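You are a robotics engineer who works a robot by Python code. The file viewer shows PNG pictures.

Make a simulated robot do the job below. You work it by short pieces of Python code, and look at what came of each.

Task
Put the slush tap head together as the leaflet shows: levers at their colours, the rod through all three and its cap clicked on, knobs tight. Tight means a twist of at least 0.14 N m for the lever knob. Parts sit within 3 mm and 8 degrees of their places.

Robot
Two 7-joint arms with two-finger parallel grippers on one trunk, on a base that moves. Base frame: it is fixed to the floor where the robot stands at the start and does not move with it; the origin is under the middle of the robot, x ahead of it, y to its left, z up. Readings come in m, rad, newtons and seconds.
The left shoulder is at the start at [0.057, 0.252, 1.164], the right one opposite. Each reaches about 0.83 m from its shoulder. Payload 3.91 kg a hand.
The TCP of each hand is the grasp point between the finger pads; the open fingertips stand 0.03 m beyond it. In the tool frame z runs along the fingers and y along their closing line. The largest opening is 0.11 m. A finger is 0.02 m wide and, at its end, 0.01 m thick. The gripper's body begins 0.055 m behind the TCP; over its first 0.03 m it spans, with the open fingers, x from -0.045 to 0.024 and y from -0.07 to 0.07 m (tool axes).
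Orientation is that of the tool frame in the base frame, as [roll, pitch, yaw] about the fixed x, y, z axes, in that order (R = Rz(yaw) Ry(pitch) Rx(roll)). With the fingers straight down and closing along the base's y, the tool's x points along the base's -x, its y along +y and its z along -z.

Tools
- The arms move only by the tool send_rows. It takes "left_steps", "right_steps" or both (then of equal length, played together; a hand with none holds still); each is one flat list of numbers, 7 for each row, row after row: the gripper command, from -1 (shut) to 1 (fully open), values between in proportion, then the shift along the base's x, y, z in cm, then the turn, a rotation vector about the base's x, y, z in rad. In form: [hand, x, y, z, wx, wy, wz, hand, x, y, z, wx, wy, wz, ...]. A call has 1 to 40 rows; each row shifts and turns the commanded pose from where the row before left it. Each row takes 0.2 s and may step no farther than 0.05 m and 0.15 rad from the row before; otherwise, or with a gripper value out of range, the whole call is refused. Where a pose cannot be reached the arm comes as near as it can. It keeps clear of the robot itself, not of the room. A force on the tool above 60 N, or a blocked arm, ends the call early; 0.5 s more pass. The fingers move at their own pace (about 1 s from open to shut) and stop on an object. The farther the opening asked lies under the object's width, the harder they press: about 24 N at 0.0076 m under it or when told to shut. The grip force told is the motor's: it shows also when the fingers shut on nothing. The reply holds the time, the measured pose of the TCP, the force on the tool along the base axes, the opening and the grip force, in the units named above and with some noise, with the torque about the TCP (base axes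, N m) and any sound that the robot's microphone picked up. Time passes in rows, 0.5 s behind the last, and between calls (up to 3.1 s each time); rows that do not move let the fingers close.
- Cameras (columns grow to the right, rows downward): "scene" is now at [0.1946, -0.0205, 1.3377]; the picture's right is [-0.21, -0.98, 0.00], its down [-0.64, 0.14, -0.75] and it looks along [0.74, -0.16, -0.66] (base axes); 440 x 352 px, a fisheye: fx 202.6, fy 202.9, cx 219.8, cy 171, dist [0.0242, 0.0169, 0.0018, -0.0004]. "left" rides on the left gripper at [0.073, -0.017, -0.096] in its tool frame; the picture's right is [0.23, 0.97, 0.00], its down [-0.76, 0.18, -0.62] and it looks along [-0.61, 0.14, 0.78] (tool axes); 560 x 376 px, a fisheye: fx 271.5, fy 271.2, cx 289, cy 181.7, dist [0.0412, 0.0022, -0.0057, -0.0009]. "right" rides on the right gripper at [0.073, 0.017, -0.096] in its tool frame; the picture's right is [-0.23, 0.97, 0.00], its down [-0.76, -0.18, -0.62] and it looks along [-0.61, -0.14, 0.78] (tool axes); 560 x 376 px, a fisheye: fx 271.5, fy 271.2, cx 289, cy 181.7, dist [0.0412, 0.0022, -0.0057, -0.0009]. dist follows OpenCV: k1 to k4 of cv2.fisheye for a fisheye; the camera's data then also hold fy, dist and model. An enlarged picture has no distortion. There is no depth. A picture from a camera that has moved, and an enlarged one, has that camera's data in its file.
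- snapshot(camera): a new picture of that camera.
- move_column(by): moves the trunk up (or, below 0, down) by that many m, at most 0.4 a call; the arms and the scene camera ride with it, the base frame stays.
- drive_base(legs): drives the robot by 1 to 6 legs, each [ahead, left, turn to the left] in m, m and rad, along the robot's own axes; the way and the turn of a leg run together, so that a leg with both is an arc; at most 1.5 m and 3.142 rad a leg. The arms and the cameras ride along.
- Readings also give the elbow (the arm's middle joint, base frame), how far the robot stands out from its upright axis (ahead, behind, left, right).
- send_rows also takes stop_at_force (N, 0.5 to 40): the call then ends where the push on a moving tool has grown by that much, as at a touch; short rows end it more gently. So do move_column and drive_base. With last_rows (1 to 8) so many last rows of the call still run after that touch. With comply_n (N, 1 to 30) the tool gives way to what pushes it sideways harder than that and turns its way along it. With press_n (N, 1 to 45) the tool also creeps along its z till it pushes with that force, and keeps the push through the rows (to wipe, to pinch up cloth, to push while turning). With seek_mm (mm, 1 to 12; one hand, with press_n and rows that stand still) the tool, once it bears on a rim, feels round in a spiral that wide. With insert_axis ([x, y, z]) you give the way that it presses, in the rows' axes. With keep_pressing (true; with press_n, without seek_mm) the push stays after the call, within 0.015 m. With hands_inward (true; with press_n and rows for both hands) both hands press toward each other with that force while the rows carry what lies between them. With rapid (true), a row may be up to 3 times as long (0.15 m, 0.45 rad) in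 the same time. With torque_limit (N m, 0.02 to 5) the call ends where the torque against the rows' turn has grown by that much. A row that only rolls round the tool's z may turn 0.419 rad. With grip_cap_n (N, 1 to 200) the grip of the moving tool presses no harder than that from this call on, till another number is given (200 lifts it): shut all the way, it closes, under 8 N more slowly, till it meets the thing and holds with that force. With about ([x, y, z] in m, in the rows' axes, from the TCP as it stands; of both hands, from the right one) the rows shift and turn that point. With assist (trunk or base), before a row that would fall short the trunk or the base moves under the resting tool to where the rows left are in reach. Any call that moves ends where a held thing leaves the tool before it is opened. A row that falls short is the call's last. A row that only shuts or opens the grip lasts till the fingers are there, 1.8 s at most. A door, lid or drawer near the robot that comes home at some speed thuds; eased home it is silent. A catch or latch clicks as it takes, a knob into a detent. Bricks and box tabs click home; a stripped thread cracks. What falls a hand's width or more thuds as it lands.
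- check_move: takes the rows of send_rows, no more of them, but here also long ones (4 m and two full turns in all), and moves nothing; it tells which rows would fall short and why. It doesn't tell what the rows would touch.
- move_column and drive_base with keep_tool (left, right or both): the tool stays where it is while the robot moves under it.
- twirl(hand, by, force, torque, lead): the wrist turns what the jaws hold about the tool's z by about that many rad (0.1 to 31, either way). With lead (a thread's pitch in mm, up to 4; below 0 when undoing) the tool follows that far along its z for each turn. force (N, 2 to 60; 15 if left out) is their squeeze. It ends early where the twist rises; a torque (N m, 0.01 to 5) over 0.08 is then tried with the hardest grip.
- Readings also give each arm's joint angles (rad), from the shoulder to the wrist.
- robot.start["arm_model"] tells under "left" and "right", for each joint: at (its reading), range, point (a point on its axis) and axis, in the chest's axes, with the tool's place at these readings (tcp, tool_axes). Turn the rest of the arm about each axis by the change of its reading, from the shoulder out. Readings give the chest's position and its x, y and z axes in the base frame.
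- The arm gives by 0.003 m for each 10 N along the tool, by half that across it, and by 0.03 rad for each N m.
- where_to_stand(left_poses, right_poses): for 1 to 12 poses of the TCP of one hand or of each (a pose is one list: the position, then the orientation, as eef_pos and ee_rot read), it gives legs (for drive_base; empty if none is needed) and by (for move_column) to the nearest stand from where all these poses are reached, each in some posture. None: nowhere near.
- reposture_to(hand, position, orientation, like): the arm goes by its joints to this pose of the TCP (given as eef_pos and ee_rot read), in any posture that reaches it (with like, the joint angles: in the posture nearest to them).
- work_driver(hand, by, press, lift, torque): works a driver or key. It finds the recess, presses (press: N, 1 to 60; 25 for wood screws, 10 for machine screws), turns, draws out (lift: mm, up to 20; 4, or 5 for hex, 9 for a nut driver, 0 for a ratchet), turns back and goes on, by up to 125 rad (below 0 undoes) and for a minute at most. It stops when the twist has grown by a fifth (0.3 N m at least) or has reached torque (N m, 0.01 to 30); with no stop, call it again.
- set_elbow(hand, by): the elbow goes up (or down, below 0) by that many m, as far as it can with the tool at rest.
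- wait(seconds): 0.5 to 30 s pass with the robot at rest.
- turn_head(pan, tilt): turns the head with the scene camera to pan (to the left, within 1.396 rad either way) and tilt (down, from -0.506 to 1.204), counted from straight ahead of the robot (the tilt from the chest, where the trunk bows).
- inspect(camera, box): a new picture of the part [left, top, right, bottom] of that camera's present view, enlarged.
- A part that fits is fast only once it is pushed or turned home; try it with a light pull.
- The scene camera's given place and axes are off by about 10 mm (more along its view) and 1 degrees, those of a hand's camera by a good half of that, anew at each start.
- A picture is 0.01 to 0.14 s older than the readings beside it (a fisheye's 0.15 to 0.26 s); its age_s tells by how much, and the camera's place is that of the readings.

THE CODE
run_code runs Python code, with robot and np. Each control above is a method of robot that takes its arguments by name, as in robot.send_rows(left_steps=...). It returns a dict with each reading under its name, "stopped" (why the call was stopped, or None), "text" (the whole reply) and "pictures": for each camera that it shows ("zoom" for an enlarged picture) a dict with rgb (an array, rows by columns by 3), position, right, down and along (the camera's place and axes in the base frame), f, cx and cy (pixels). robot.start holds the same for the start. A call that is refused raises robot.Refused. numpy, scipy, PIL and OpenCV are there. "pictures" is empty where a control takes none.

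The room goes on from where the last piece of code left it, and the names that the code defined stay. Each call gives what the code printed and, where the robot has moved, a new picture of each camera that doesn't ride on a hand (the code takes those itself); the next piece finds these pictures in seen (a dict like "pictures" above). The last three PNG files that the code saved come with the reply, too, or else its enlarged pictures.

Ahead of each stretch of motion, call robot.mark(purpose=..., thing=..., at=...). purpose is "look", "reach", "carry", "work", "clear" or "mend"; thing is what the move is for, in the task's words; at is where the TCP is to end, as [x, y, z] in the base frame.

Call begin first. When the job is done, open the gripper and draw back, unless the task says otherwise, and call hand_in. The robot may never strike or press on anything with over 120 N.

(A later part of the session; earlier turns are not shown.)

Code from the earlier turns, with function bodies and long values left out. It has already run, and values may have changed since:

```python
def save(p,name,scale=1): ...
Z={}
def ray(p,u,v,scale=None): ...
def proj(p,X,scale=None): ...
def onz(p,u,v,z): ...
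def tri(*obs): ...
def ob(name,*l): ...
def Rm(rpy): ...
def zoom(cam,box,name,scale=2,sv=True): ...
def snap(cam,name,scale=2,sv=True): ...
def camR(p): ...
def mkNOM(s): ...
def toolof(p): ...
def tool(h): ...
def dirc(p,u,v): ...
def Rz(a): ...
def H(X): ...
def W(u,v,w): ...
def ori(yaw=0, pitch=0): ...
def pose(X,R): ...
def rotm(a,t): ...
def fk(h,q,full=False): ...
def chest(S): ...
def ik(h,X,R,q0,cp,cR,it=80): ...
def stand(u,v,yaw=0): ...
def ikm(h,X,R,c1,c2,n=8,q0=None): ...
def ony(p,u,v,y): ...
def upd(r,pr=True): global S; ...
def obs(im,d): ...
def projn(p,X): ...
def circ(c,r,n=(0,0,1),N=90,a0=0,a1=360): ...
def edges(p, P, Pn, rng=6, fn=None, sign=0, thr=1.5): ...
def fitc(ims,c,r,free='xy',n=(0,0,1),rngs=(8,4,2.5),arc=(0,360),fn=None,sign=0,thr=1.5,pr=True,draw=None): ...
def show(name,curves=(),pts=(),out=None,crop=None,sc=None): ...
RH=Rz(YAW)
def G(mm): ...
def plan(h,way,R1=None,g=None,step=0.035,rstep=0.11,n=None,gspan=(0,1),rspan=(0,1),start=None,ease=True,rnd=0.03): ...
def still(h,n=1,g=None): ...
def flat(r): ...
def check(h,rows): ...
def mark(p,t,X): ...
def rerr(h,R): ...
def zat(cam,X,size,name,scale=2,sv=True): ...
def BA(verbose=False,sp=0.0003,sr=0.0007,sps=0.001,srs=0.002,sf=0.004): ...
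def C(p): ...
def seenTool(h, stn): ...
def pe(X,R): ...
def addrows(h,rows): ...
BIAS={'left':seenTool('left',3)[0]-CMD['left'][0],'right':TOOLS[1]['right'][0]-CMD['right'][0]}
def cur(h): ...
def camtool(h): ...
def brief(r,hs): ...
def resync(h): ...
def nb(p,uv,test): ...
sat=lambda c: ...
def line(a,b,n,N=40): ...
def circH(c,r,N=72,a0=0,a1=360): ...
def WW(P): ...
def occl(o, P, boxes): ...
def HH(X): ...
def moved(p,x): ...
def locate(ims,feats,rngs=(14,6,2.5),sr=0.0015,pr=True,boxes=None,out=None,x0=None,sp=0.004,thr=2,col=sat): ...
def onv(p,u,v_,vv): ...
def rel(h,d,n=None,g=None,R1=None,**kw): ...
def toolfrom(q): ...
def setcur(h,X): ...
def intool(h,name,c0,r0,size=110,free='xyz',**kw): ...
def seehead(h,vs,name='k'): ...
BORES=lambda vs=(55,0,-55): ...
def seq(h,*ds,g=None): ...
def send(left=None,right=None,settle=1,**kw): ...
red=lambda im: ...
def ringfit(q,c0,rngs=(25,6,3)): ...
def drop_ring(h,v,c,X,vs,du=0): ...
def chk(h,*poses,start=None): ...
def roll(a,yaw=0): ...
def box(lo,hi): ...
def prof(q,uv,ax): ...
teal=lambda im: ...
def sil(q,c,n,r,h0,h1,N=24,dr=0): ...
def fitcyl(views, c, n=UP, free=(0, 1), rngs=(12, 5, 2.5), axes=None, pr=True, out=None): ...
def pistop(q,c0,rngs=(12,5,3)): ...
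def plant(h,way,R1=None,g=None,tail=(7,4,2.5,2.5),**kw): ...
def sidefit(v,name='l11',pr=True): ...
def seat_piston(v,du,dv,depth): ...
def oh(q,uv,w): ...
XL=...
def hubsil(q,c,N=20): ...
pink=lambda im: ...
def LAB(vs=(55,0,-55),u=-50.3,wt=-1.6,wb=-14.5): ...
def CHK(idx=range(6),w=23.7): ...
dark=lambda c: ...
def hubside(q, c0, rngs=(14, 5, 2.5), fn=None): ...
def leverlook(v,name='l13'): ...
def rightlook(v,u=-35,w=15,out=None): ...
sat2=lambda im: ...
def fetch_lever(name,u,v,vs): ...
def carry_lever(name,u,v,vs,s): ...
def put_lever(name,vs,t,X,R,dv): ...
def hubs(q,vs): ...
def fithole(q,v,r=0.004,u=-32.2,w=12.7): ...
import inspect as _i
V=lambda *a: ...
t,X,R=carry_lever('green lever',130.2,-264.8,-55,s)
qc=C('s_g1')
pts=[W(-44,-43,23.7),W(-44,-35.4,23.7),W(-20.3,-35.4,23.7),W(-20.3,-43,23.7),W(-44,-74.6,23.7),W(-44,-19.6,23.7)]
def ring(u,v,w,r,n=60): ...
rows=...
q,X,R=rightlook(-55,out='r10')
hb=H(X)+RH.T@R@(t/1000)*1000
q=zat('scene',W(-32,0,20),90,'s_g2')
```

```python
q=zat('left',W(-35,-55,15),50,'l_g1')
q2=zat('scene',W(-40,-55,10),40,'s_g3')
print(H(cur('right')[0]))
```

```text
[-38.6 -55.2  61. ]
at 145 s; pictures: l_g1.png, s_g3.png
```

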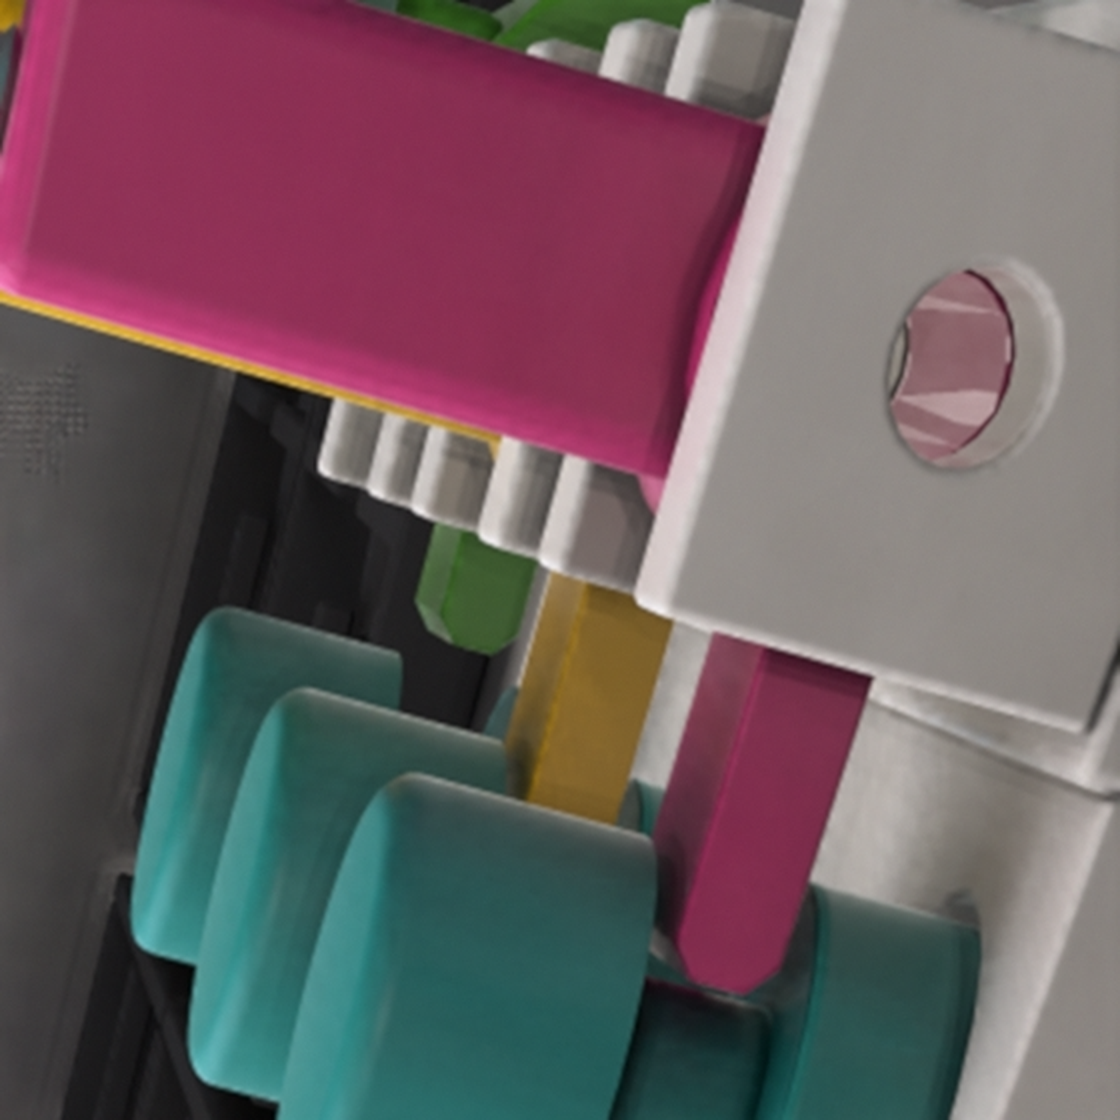

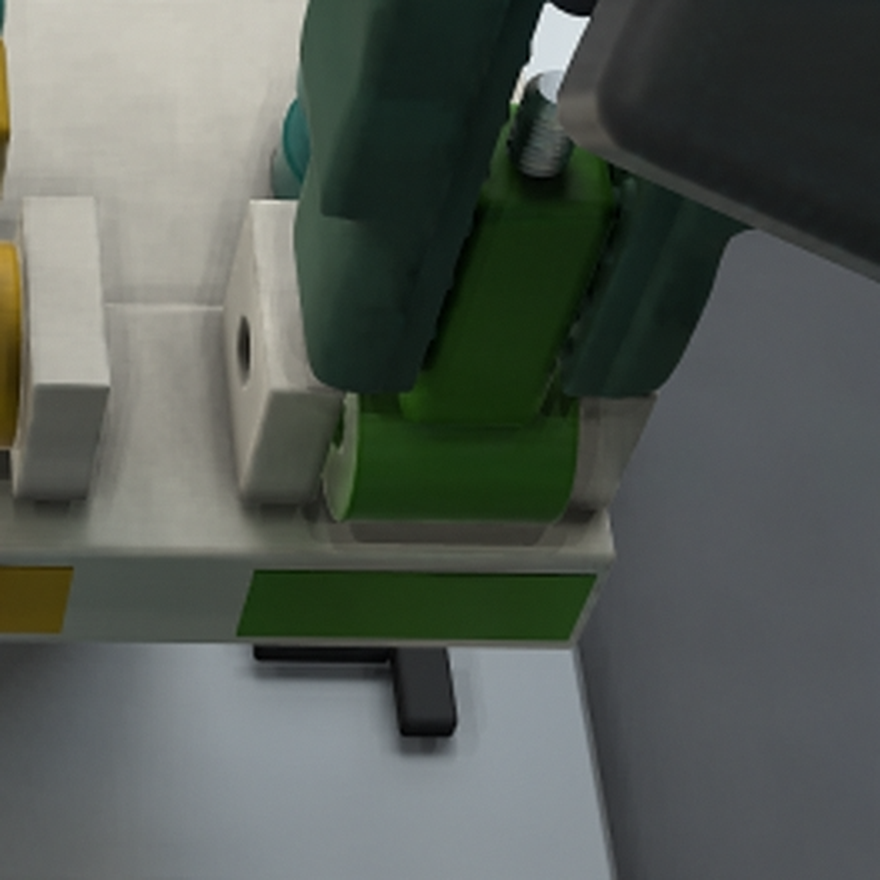

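```python
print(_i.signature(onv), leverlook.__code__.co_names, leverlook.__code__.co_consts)
ql=moved(C('l_g1'),XL) if 'XL' in globals() else C('l_g1')
for nm,(a,b),v in [('pink tip',(722,992),62),('pink top',(765,645),62),('pink bot',(873,678),62),('yel top',(586,590),7),('yel bot',(670,622),7),('green tip',(468,651),-48),('green top',(463,535),-48),('green bot',(535,562),-48),('cheek back top',(637,597),74.6),('cheek5',(371,487),-35.4)]:
    print(nm,onv(ql,a,b,v))
```

```text
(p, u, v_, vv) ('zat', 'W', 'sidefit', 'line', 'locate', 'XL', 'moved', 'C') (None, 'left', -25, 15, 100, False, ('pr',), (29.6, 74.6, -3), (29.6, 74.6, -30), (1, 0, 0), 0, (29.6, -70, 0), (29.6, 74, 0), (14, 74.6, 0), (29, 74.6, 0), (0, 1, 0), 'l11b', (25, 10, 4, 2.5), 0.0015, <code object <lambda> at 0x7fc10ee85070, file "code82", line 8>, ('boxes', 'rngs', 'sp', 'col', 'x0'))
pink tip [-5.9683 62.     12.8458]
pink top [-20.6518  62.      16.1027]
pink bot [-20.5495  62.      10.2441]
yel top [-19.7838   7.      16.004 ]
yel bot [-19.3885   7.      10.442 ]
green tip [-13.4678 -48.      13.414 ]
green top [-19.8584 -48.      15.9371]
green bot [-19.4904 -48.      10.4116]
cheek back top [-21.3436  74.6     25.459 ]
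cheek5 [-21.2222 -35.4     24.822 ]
at 145 s; pictures: none, as the robot has not moved
```

```python
mark('work','green lever',W(-30.8,-55.2,61.5))
rows=V(seq('right',(0.8,0,1.2),(2.6,0,0.1),(2.6,0,0),(1.6,0,-0.2)),still('right',2))
r=send(right=rows,stop_at_force=5)
q=zat('left',W(-25,-55,15),50,'l_g2')
q=zat('scene',W(-32,0,20),90,'s_g2')
print(hubs(q,[55,0,-55]))
```

```text
right aim [-31.  -55.2  62.1] cam [-31.4 -54.8  61.6] read [-30.8 -55.4  62.3] rot err [ 0.8 -1.7 -3.4] 
  F [-0.4 -0.3  0.2] M [0.04 0.01 0.01] w 0.0133 gf 24.5 q [2.251, 0.49, -1.52, 2.066, 1.864, -1.611, 1.597]
t 146.7 stopped None ['left_mean force: [0.08, 0.02, -0.05]', 'right_mean force: [-0.21, 0.22, 0.41]', "right joints allow a turn about the tool's z of: [1.745, -4.538]"] chest [0.2548, -0.2138, 1.1764]
[np.float64(-32.5), np.float64(-32.5), np.float64(-32.5)]
at 147 s; pictures: scene, l_g2.png, s_g2.png
```

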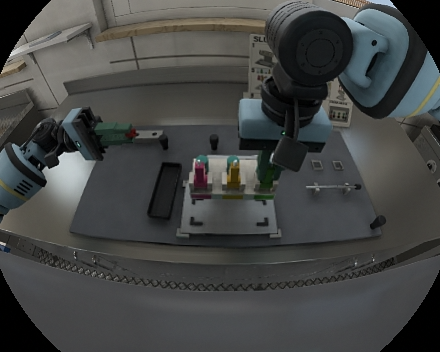

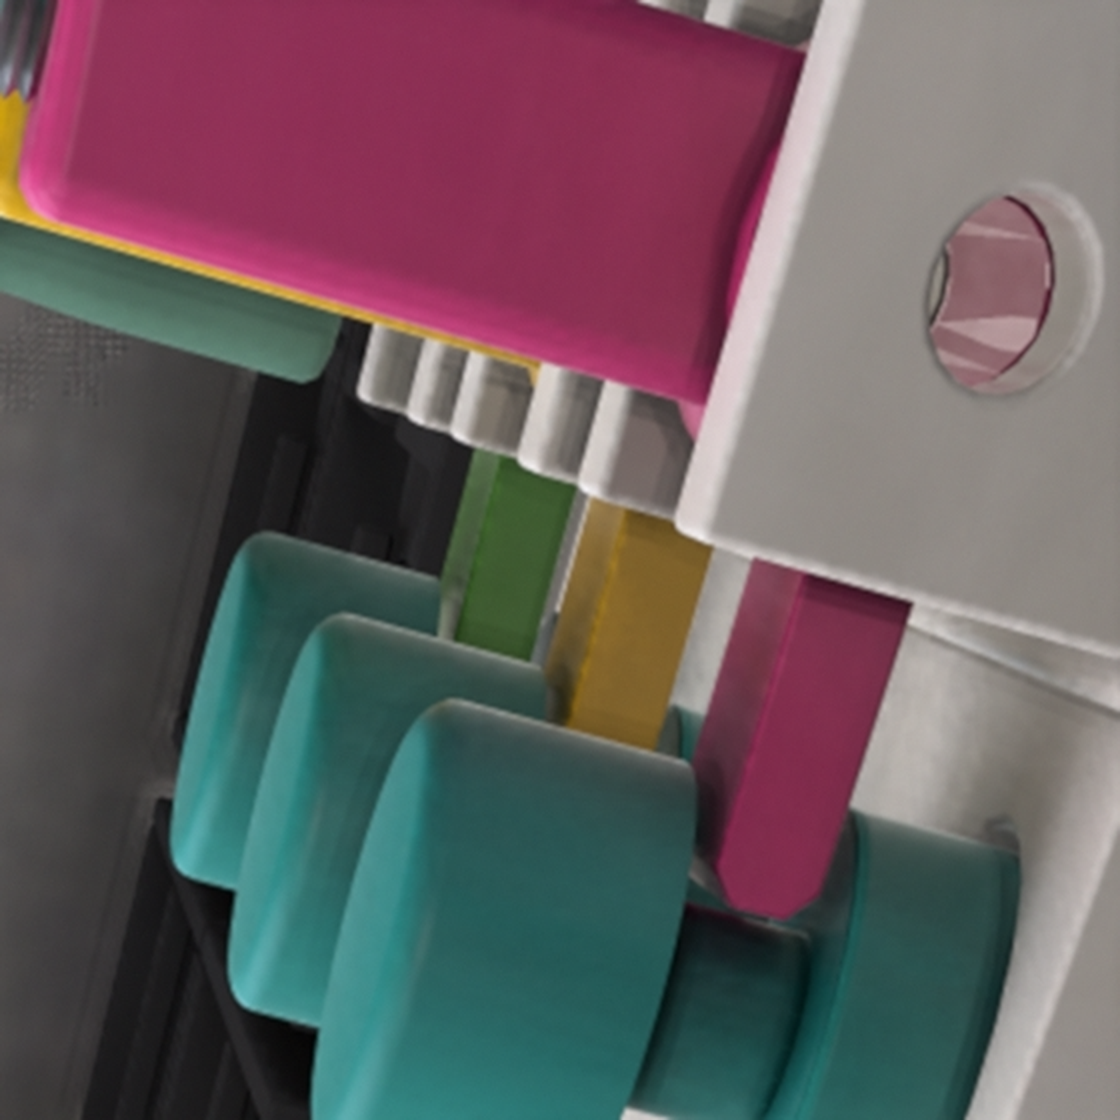

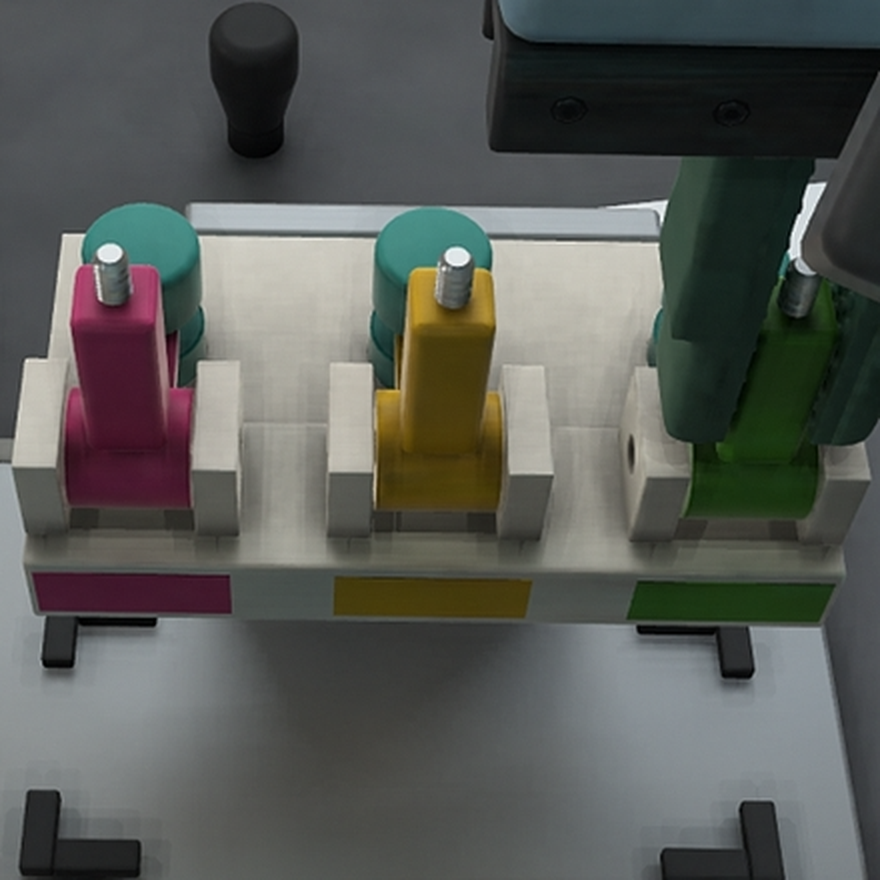

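```python
def hubedges(name):
    im=np.asarray(Z[name]['rgb']).astype(float)
    s=im.max(2)-im.min(2)
    k=im.shape[1]/880
    out=[]
    for x in (130,438,750):
        col=s[:,int((x-25)*k):int((x+25)*k)].mean(1)
        g=np.gradient(col)
        def edge(y0,y1,sign):
            y0=int(y0*k);y1=int(y1*k)
            gg=np.clip(sign*g[y0:y1],0,None)**2
            i=gg.argmax(); a=max(i-3,0); b=i+4
            return (y0+(np.arange(len(gg))[a:b]*gg[a:b]).sum()/gg[a:b].sum())/k
        e1=edge(490,535,-1); e2=edge(560,595,1)
        out.append((round(e1,1),round(e2,1),round(e2-e1,1)))
    return out
print(Z['s_g2']['rgb'].shape, hubedges('s_g2'))
qc=C('s_g2')
print(proj(qc,W(-43,0,13))-proj(qc,W(-42,0,13)), proj(qc,W(-43,0,13))-proj(qc,W(-43,0,14)))
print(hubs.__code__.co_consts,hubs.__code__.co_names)
```

```text
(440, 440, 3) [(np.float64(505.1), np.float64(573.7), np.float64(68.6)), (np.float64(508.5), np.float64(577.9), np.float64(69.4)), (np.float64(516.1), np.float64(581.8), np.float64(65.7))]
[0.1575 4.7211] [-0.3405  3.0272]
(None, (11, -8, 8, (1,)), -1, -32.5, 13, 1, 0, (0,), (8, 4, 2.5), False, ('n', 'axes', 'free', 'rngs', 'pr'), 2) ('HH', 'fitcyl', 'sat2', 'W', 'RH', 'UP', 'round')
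at 147 s; pictures: none, as the robot has not moved
```

```python
mark('carry','green lever',W(-30.1,-55.2,61.7))
r=send(right=V(seq('right',(0.85,0,-0.35)),still('right',2)))
q=zat('scene',W(-32,0,20),90,'s_g2',sv=False)
print(hubedges('s_g2'))
```

```text
right aim [-30.2 -55.2  61.8] cam [-30.4 -54.   62.6] read [-31.1 -53.   62.1] rot err [ 0.5 -1.2 -3.8] 
  F [ 0.3 -0.2 -0.3] M [-0.04 -0.04  0.  ] w 0.0133 gf 23.6 q [2.251, 0.487, -1.52, 2.061, 1.862, -1.611, 1.595]
t 147.6 stopped None ['left_mean force: [-0.12, -0.1, -0.18]', 'right_mean force: [-0.17, 0.11, 0.15]', "right joints allow a turn about the tool's z of: [1.745, -4.538]"] chest [0.2548, -0.2138, 1.1764]
[(np.float64(505.3), np.float64(573.6), np.float64(68.3)), (np.float64(508.0), np.float64(577.9), np.float64(69.8)), (np.float64(512.0), np.float64(581.8), np.float64(69.8))]
at 148 s; pictures: scene, 675_zoom.png
```

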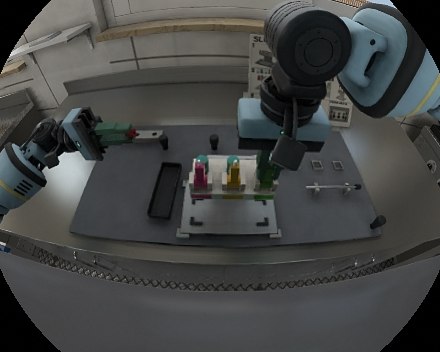

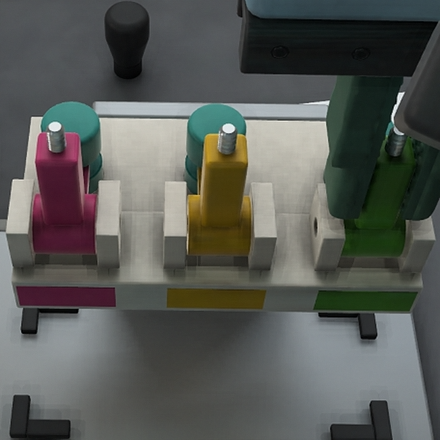

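```python
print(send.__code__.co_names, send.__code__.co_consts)
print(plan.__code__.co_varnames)
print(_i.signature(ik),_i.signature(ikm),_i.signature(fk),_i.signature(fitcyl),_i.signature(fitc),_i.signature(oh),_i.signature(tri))
q=zat('scene',W(40,-285,-114),110,'s_rod')
print('scene cam',H(np.array(C('s_rod')['position'])))
Rr=ori(np.radians(90)) if np.allclose(ori(np.radians(90))[:,0], -RH[:,1],atol=1e-2) else ori(90)
print(RH.T@Rr)
print(chk('right',(W(-30,-55,125),ori()),(W(40,-370,-50),Rr),(W(40,-370,-96),Rr),(W(40,-370,-40),Rr),(W(-32,-270,31),Rr),(W(-32,-85,31),Rr)))
print(chk('left',(W(-32,150,12.8),cur('left')[1]),(W(-32,110,12.8),cur('left')[1])))
```

```text
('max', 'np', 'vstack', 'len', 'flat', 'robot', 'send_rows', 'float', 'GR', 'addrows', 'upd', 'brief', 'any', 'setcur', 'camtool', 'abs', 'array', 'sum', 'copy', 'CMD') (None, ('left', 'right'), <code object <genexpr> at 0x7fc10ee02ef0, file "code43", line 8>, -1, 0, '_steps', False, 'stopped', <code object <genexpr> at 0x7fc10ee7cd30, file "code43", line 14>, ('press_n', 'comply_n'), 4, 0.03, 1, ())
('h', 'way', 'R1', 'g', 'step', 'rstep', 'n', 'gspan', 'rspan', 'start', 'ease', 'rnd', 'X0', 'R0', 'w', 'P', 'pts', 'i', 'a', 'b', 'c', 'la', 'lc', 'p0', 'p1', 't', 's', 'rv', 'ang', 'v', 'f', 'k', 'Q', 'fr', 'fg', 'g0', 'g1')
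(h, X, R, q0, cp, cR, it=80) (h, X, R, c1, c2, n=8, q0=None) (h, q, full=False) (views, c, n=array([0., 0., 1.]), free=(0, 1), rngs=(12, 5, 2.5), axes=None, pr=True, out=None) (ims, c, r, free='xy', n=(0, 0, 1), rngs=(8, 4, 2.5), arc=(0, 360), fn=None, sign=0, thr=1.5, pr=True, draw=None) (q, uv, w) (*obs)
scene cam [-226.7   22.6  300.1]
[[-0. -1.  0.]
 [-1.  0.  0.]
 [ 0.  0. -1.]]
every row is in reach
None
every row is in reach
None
at 148 s; pictures: scene, s_rod.png
```

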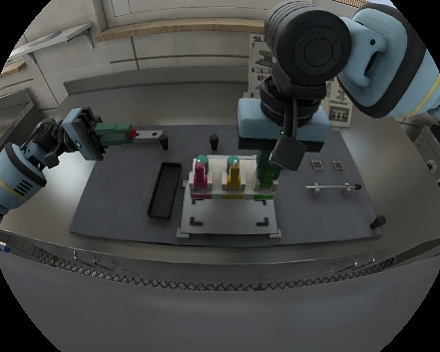

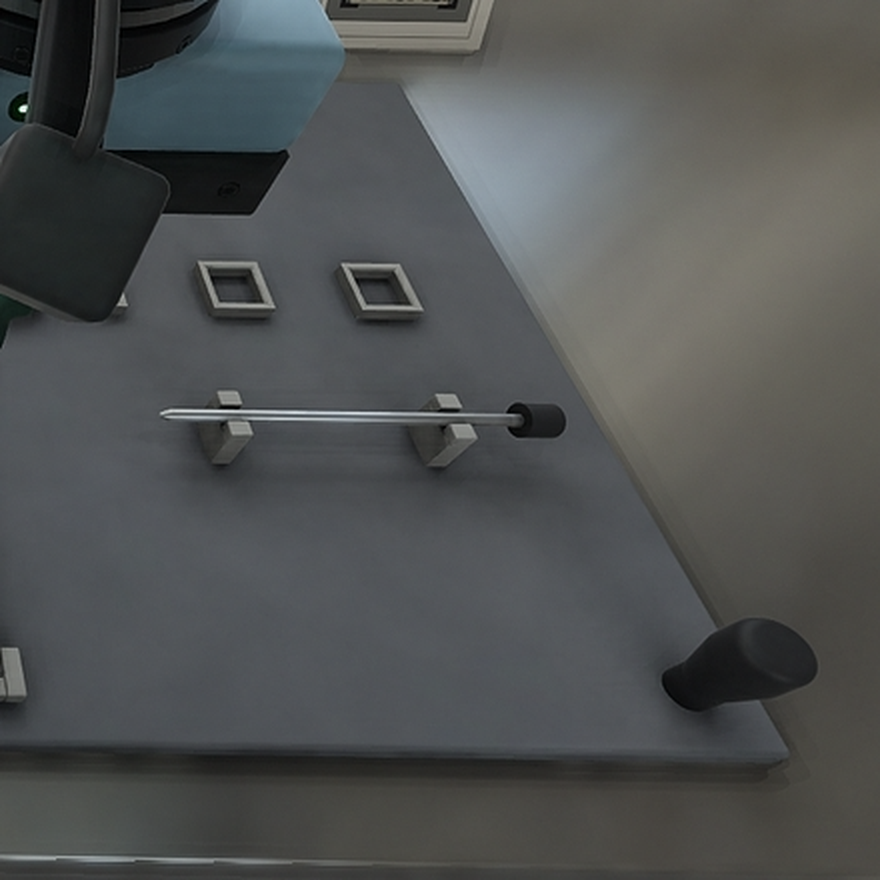

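```python
print('ori in rad:',np.allclose(ori(np.radians(90))[:,0], -RH[:,1],atol=1e-2))
mark('clear','green lever',W(-30.2,-55.2,61.8))
r=send(right=still('right',1,G(26)),settle=0)
mark('reach','rod',W(40,-370,-50))
rr=plant('right',[W(-30.2,-55.2,118),W(-10,-200,120),W(40,-370,20),W(40,-370,-50)],R1=Rr,g=G(40),gspan=(0.3,0.7),rspan=(0.22,0.85),rnd=0.025)
rl=plant('left',[W(-32,160,12.8)])
print(len(rr),len(rl))
P=np.cumsum(rr[:,1:4],0)/100+cur('right')[0]
print(np.round([H(p) for p in P],0))
print(np.round(np.cumsum(rr[:,6]),2))
```

```text
ori in rad: False
right aim [-30.2 -55.2  61.8] cam [-30.4 -54.   62.6] read [-31.1 -53.1  62.1] rot err [ 0.5 -1.2 -3.9] 
  F [0.7 0.6 0.9] M [ 0.04  0.01 -0.02] w 0.0261 gf 0.0 q [2.251, 0.487, -1.52, 2.061, 1.862, -1.611, 1.595]
t 148.2 stopped None ['left_mean force: [-0.14, -0.13, -0.03]', 'right_mean force: [-0.12, 0.12, -0.15]', "right joints allow a turn about the tool's z of: [1.745, -4.538]"] chest [0.2548, -0.2138, 1.1764]
29 9
[[ -30.  -55.   68.]
 [ -30.  -55.   83.]
 [ -30.  -56.  102.]
 [ -28.  -68.  116.]
 [ -26.  -87.  118.]
 [ -23. -106.  119.]
 [ -20. -125.  119.]
 [ -18. -144.  119.]
 [ -15. -162.  120.]
 [ -12. -182.  120.]
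 [  -9. -200.  116.]
 [  -5. -217.  110.]
 [  -0. -234.  100.]
 [   5. -250.   91.]
 [   9. -266.   81.]
 [  14. -282.   72.]
 [  19. -298.   63.]
 [  23. -314.   53.]
 [  28. -330.   44.]
 [  33. -346.   34.]
 [  37. -360.   23.]
 [  40. -369.    6.]
 [  40. -370.  -13.]
 [  40. -370.  -27.]
 [  40. -370.  -34.]
 [  40. -370.  -41.]
 [  40. -370.  -45.]
 [  40. -370.  -48.]
 [  40. -370.  -50.]]
[0.   0.   0.   0.   0.   0.   0.11 0.21 0.32 0.43 0.54 0.64 0.75 0.86
 0.97 1.07 1.18 1.29 1.4  1.5  1.57 1.57 1.57 1.57 1.57 1.57 1.57 1.57
 1.57]
at 148 s; pictures: scene
```

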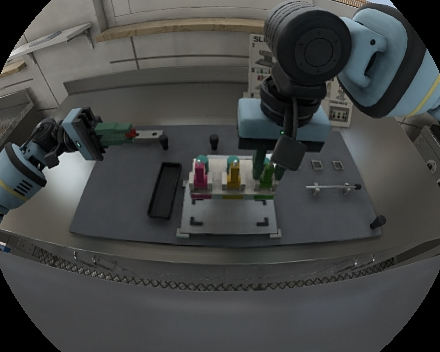

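```python
rl=plant('left',[W(-32,160,12.8)],n=14)
print(len(rl))
r=send(left=rl,right=rr,settle=2)
q=zat('scene',W(-32,0,20),90,'s_g4',sv=False); print(hubedges('s_g4'))
q=zat('right',W(40,-345,-114),55,'r_rod')
q=snap('right','r_rodw') if False else None
q=zat('left',W(-32,74.6,12.8),60,'l_r0')
```

```text
18
left aim [-32.  160.   12.8] cam [-30.6 160.5  15.8] read [-30.5 161.6  16.4] rot err [-3.  -0.5 -0.7] 
  F [1.1 0.1 0.8] M [-0.01 -0.01  0.01] w 0.0148 gf 23.9 q [0.649, 0.913, -0.387, 2.152, -0.81, 0.897, -2.794]
right aim [  40. -370.  -50.] cam [  39.6 -368.5  -49.8] read [  40.  -369.3  -48.3] rot err [-4.1  1.6 -1.8] 
  F [-0.6 -0.6  0.8] M [-0.01  0.    0.01] w 0.0397 gf 0.1 q [1.854, 1.251, -1.449, 1.932, 1.532, -1.59, -0.887]
t 154.5 stopped None ['left_mean force: [0.13, -0.43, 0.12]', 'right_mean force: [-0.48, 0.11, -0.42]', "left joints allow a turn about the tool's z of: [0.524, -6.283]", "right joints allow a turn about the tool's z of: [3.84, -2.094]"] chest [0.2545, -0.2124, 1.1771]
[(np.float64(505.7), np.float64(574.6), np.float64(68.9)), (np.float64(509.8), np.float64(578.9), np.float64(69.1)), (np.float64(513.7), np.float64(583.9), np.float64(70.2))]
at 155 s; pictures: scene, r_rod.png, l_r0.png
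```

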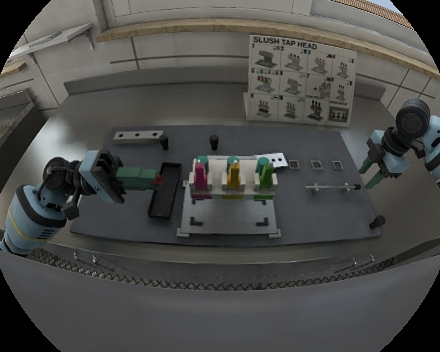

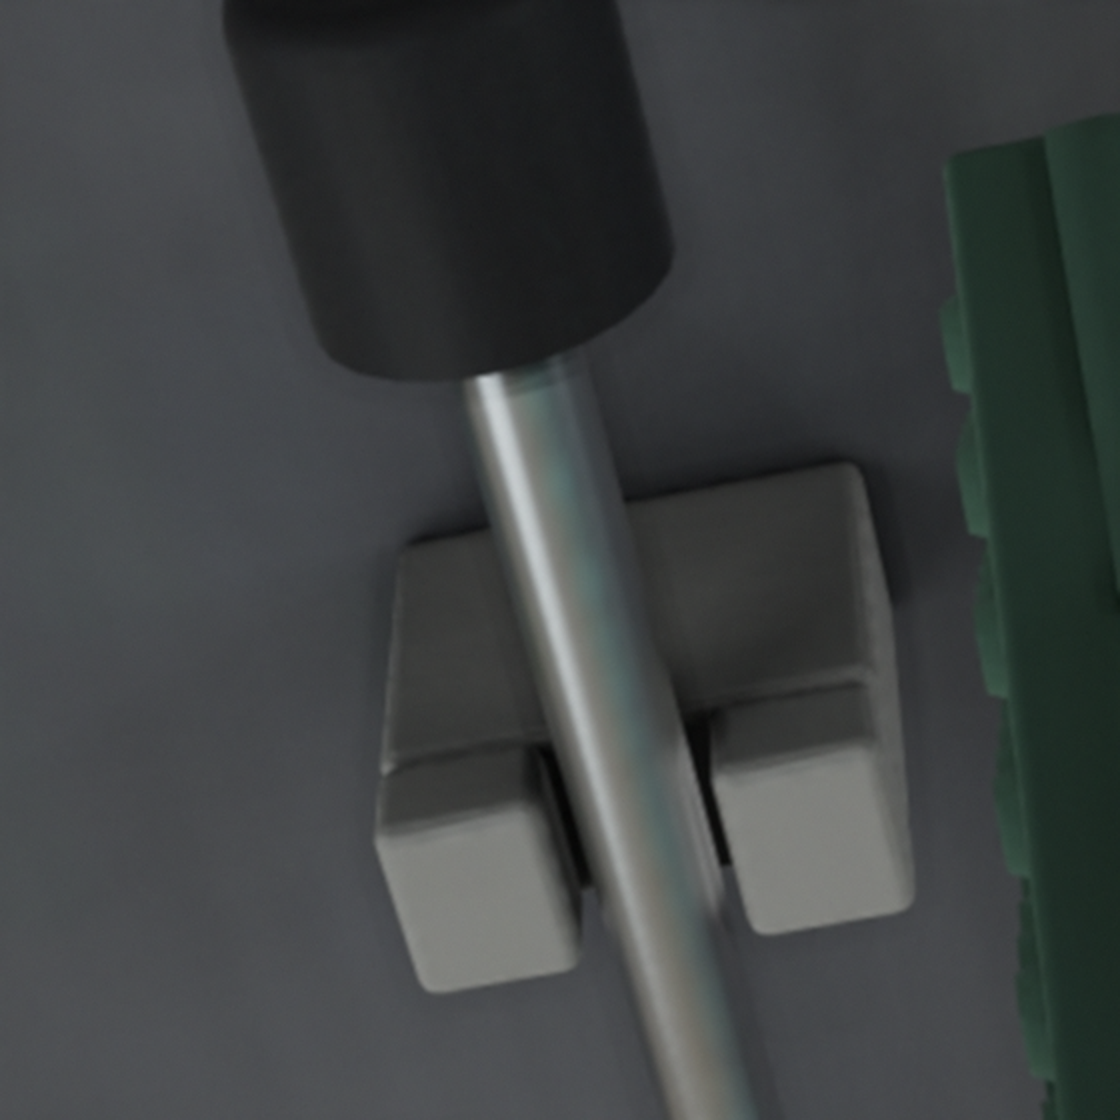

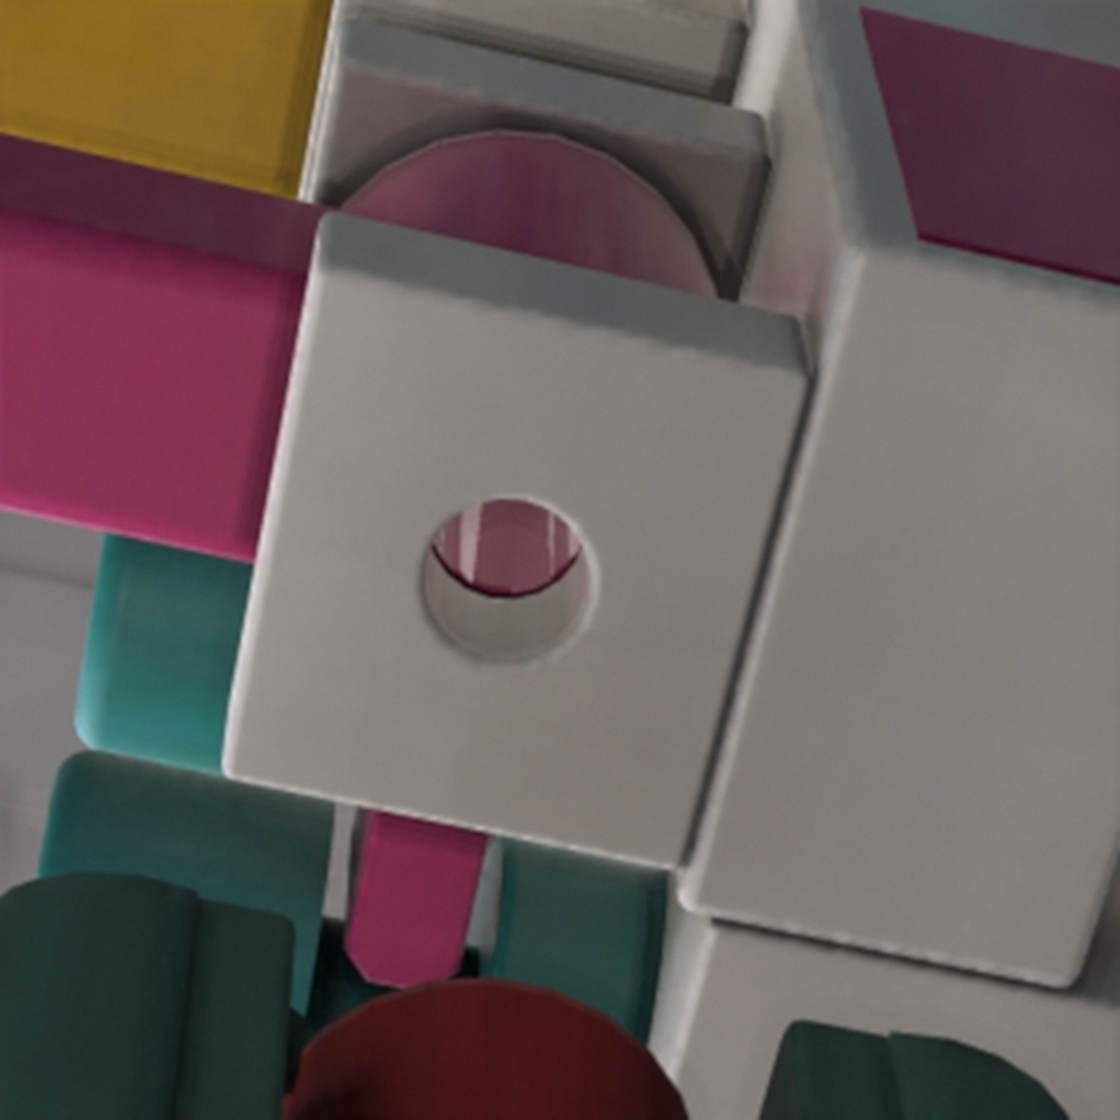

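```python
q=zat('right',W(40,-367,-114.5),40,'r_rod1')
q=zat('right',W(40,-270,-114.5),140,'r_rod2')
q=zat('scene',W(40,-285,-114),110,'s_rod',sv=False)
def ring(u,v,w,r,n=60):
    a=np.linspace(0,2*np.pi,n)
    return np.array([W(u+r*np.cos(x),v,w+r*np.sin(x)) for x in a])
def rodc(u,w,v0=-359,du=0,dw=0):
    return [ring(u,v0,w,8),ring(u,v0-16,w,8),ring(u,v0,w,3)]+[ring(u+du*k/162,v0+k,w+dw*k/162,3,24) for k in (40,80,120,158)]
show(C('r_rod1'),rodc(40,-114.5),[],'o1')
show(C('r_rod2'),rodc(40,-114.5),[W(40,-196.6,-114.5)],'o2')
show(C('s_rod'),rodc(40,-114.5),[W(40,-196.6,-114.5)],'o3')
```

```text
at 155 s; pictures: o1.png, o2.png, o3.png
```

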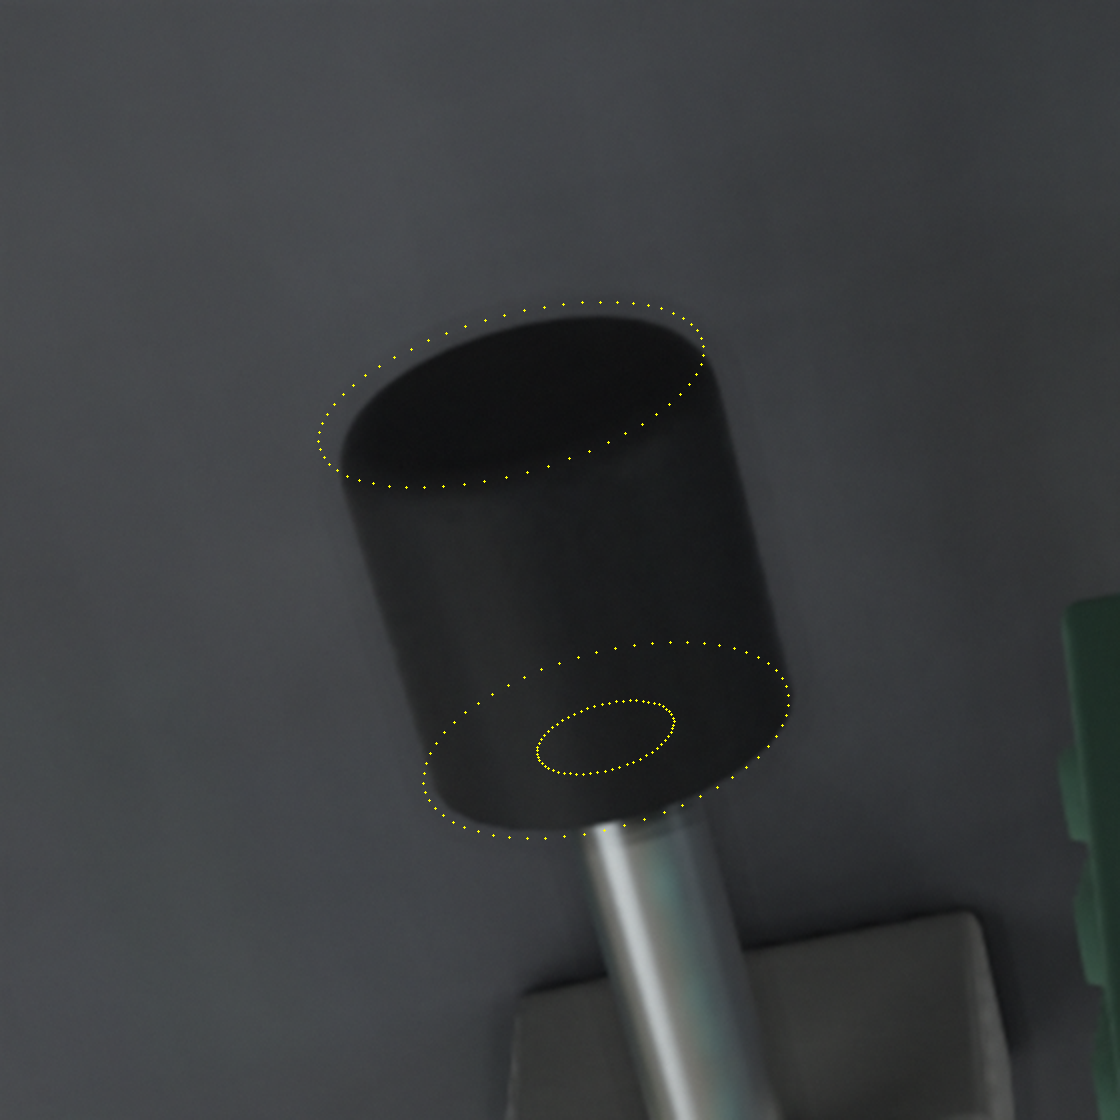

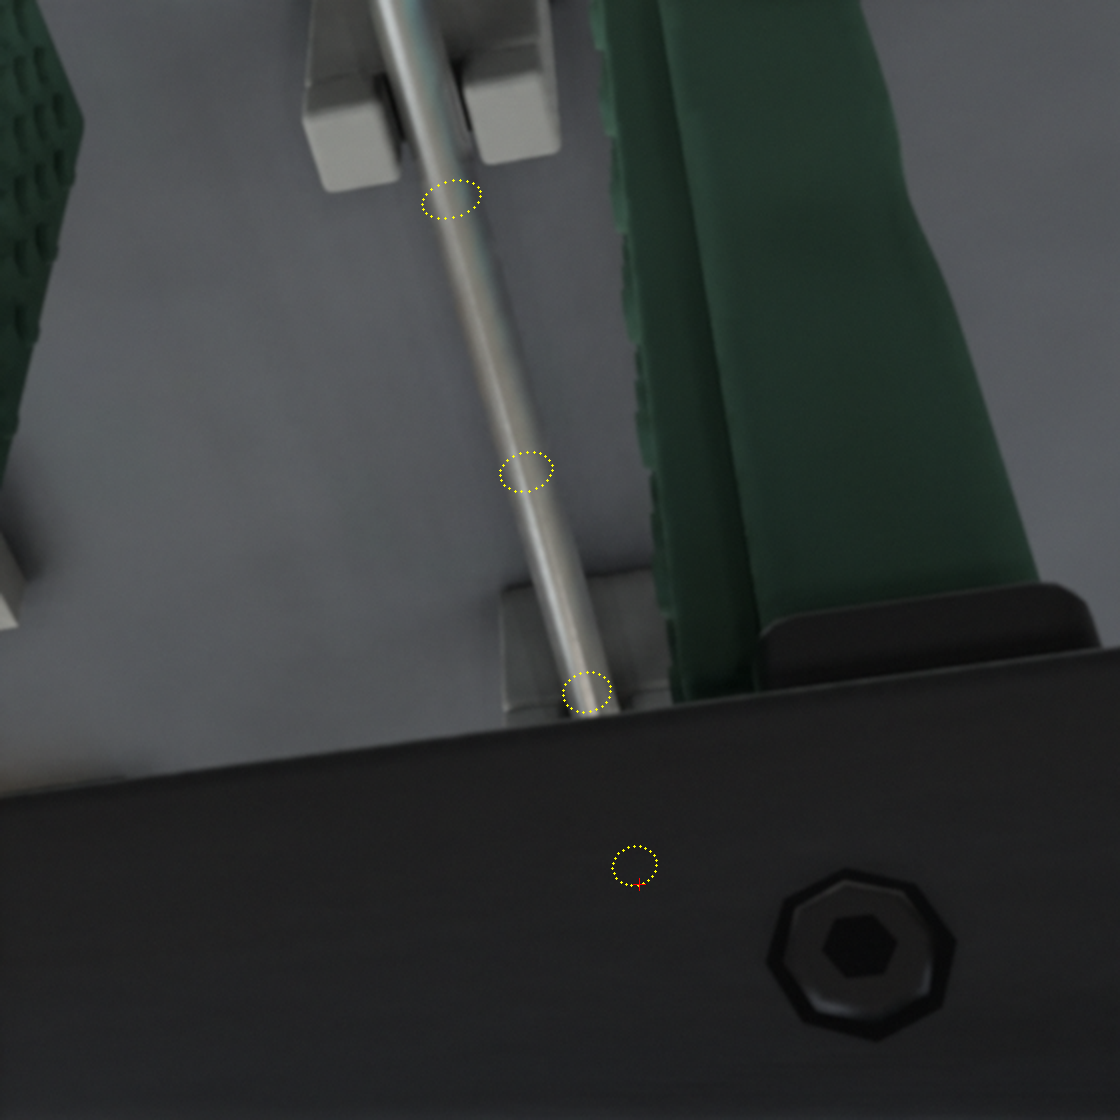

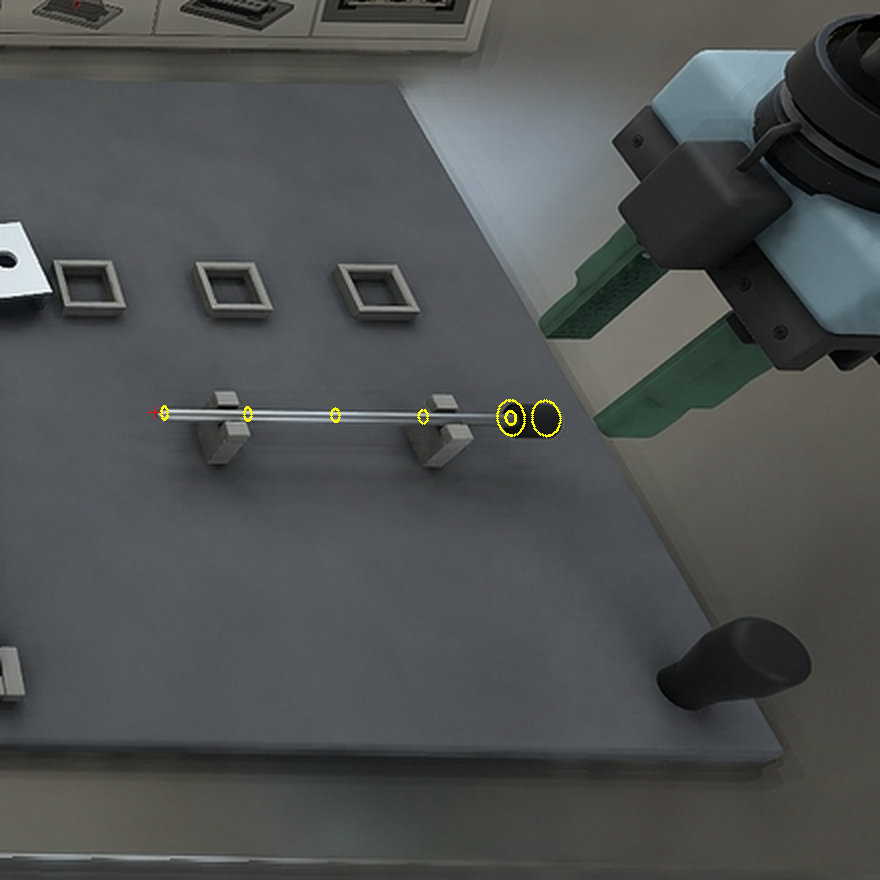

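```python
mark('reach','rod',W(40,-371.5,-97.5))
r=send(right=plant('right',[W(40,-371.7,-97.5)],g=G(30)),settle=2)
q=zat('right',W(40,-367,-114.5),50,'r_rod3')
show(C('r_rod3'),rodc(39.7,-115.3),[],'o1')
q=zat('scene',W(40,-365,-110),40,'s_rod2')
X,R=camtool('right'); print(H(X), RH.T@R)
```

```text
right aim [  40.  -371.7  -97.5] cam [  40.  -370.9  -97.6] read [  40.3 -370.7  -97.1] rot err [-2.1  0.3 -1.9] 
  F [ 0.1 -0.6 -0.8] M [-0.01  0.04 -0.01] w 0.0295 gf 0.1 q [1.761, 1.246, -1.48, 1.916, 1.464, -1.487, -0.894]
t 156.0 stopped None ['left_mean force: [-0.01, -0.36, 0.0]', 'right_mean force: [-0.13, -0.42, 0.11]', "right joints allow a turn about the tool's z of: [3.84, -2.094]"] chest [0.2545, -0.2124, 1.177]
[  40.  -370.9  -97.6] [[-0.0019 -1.     -0.0003]
 [-1.      0.0019 -0.0021]
 [ 0.0021  0.0003 -1.    ]]
at 156 s; pictures: scene, r_rod3.png, o1.png, s_rod2.png
```

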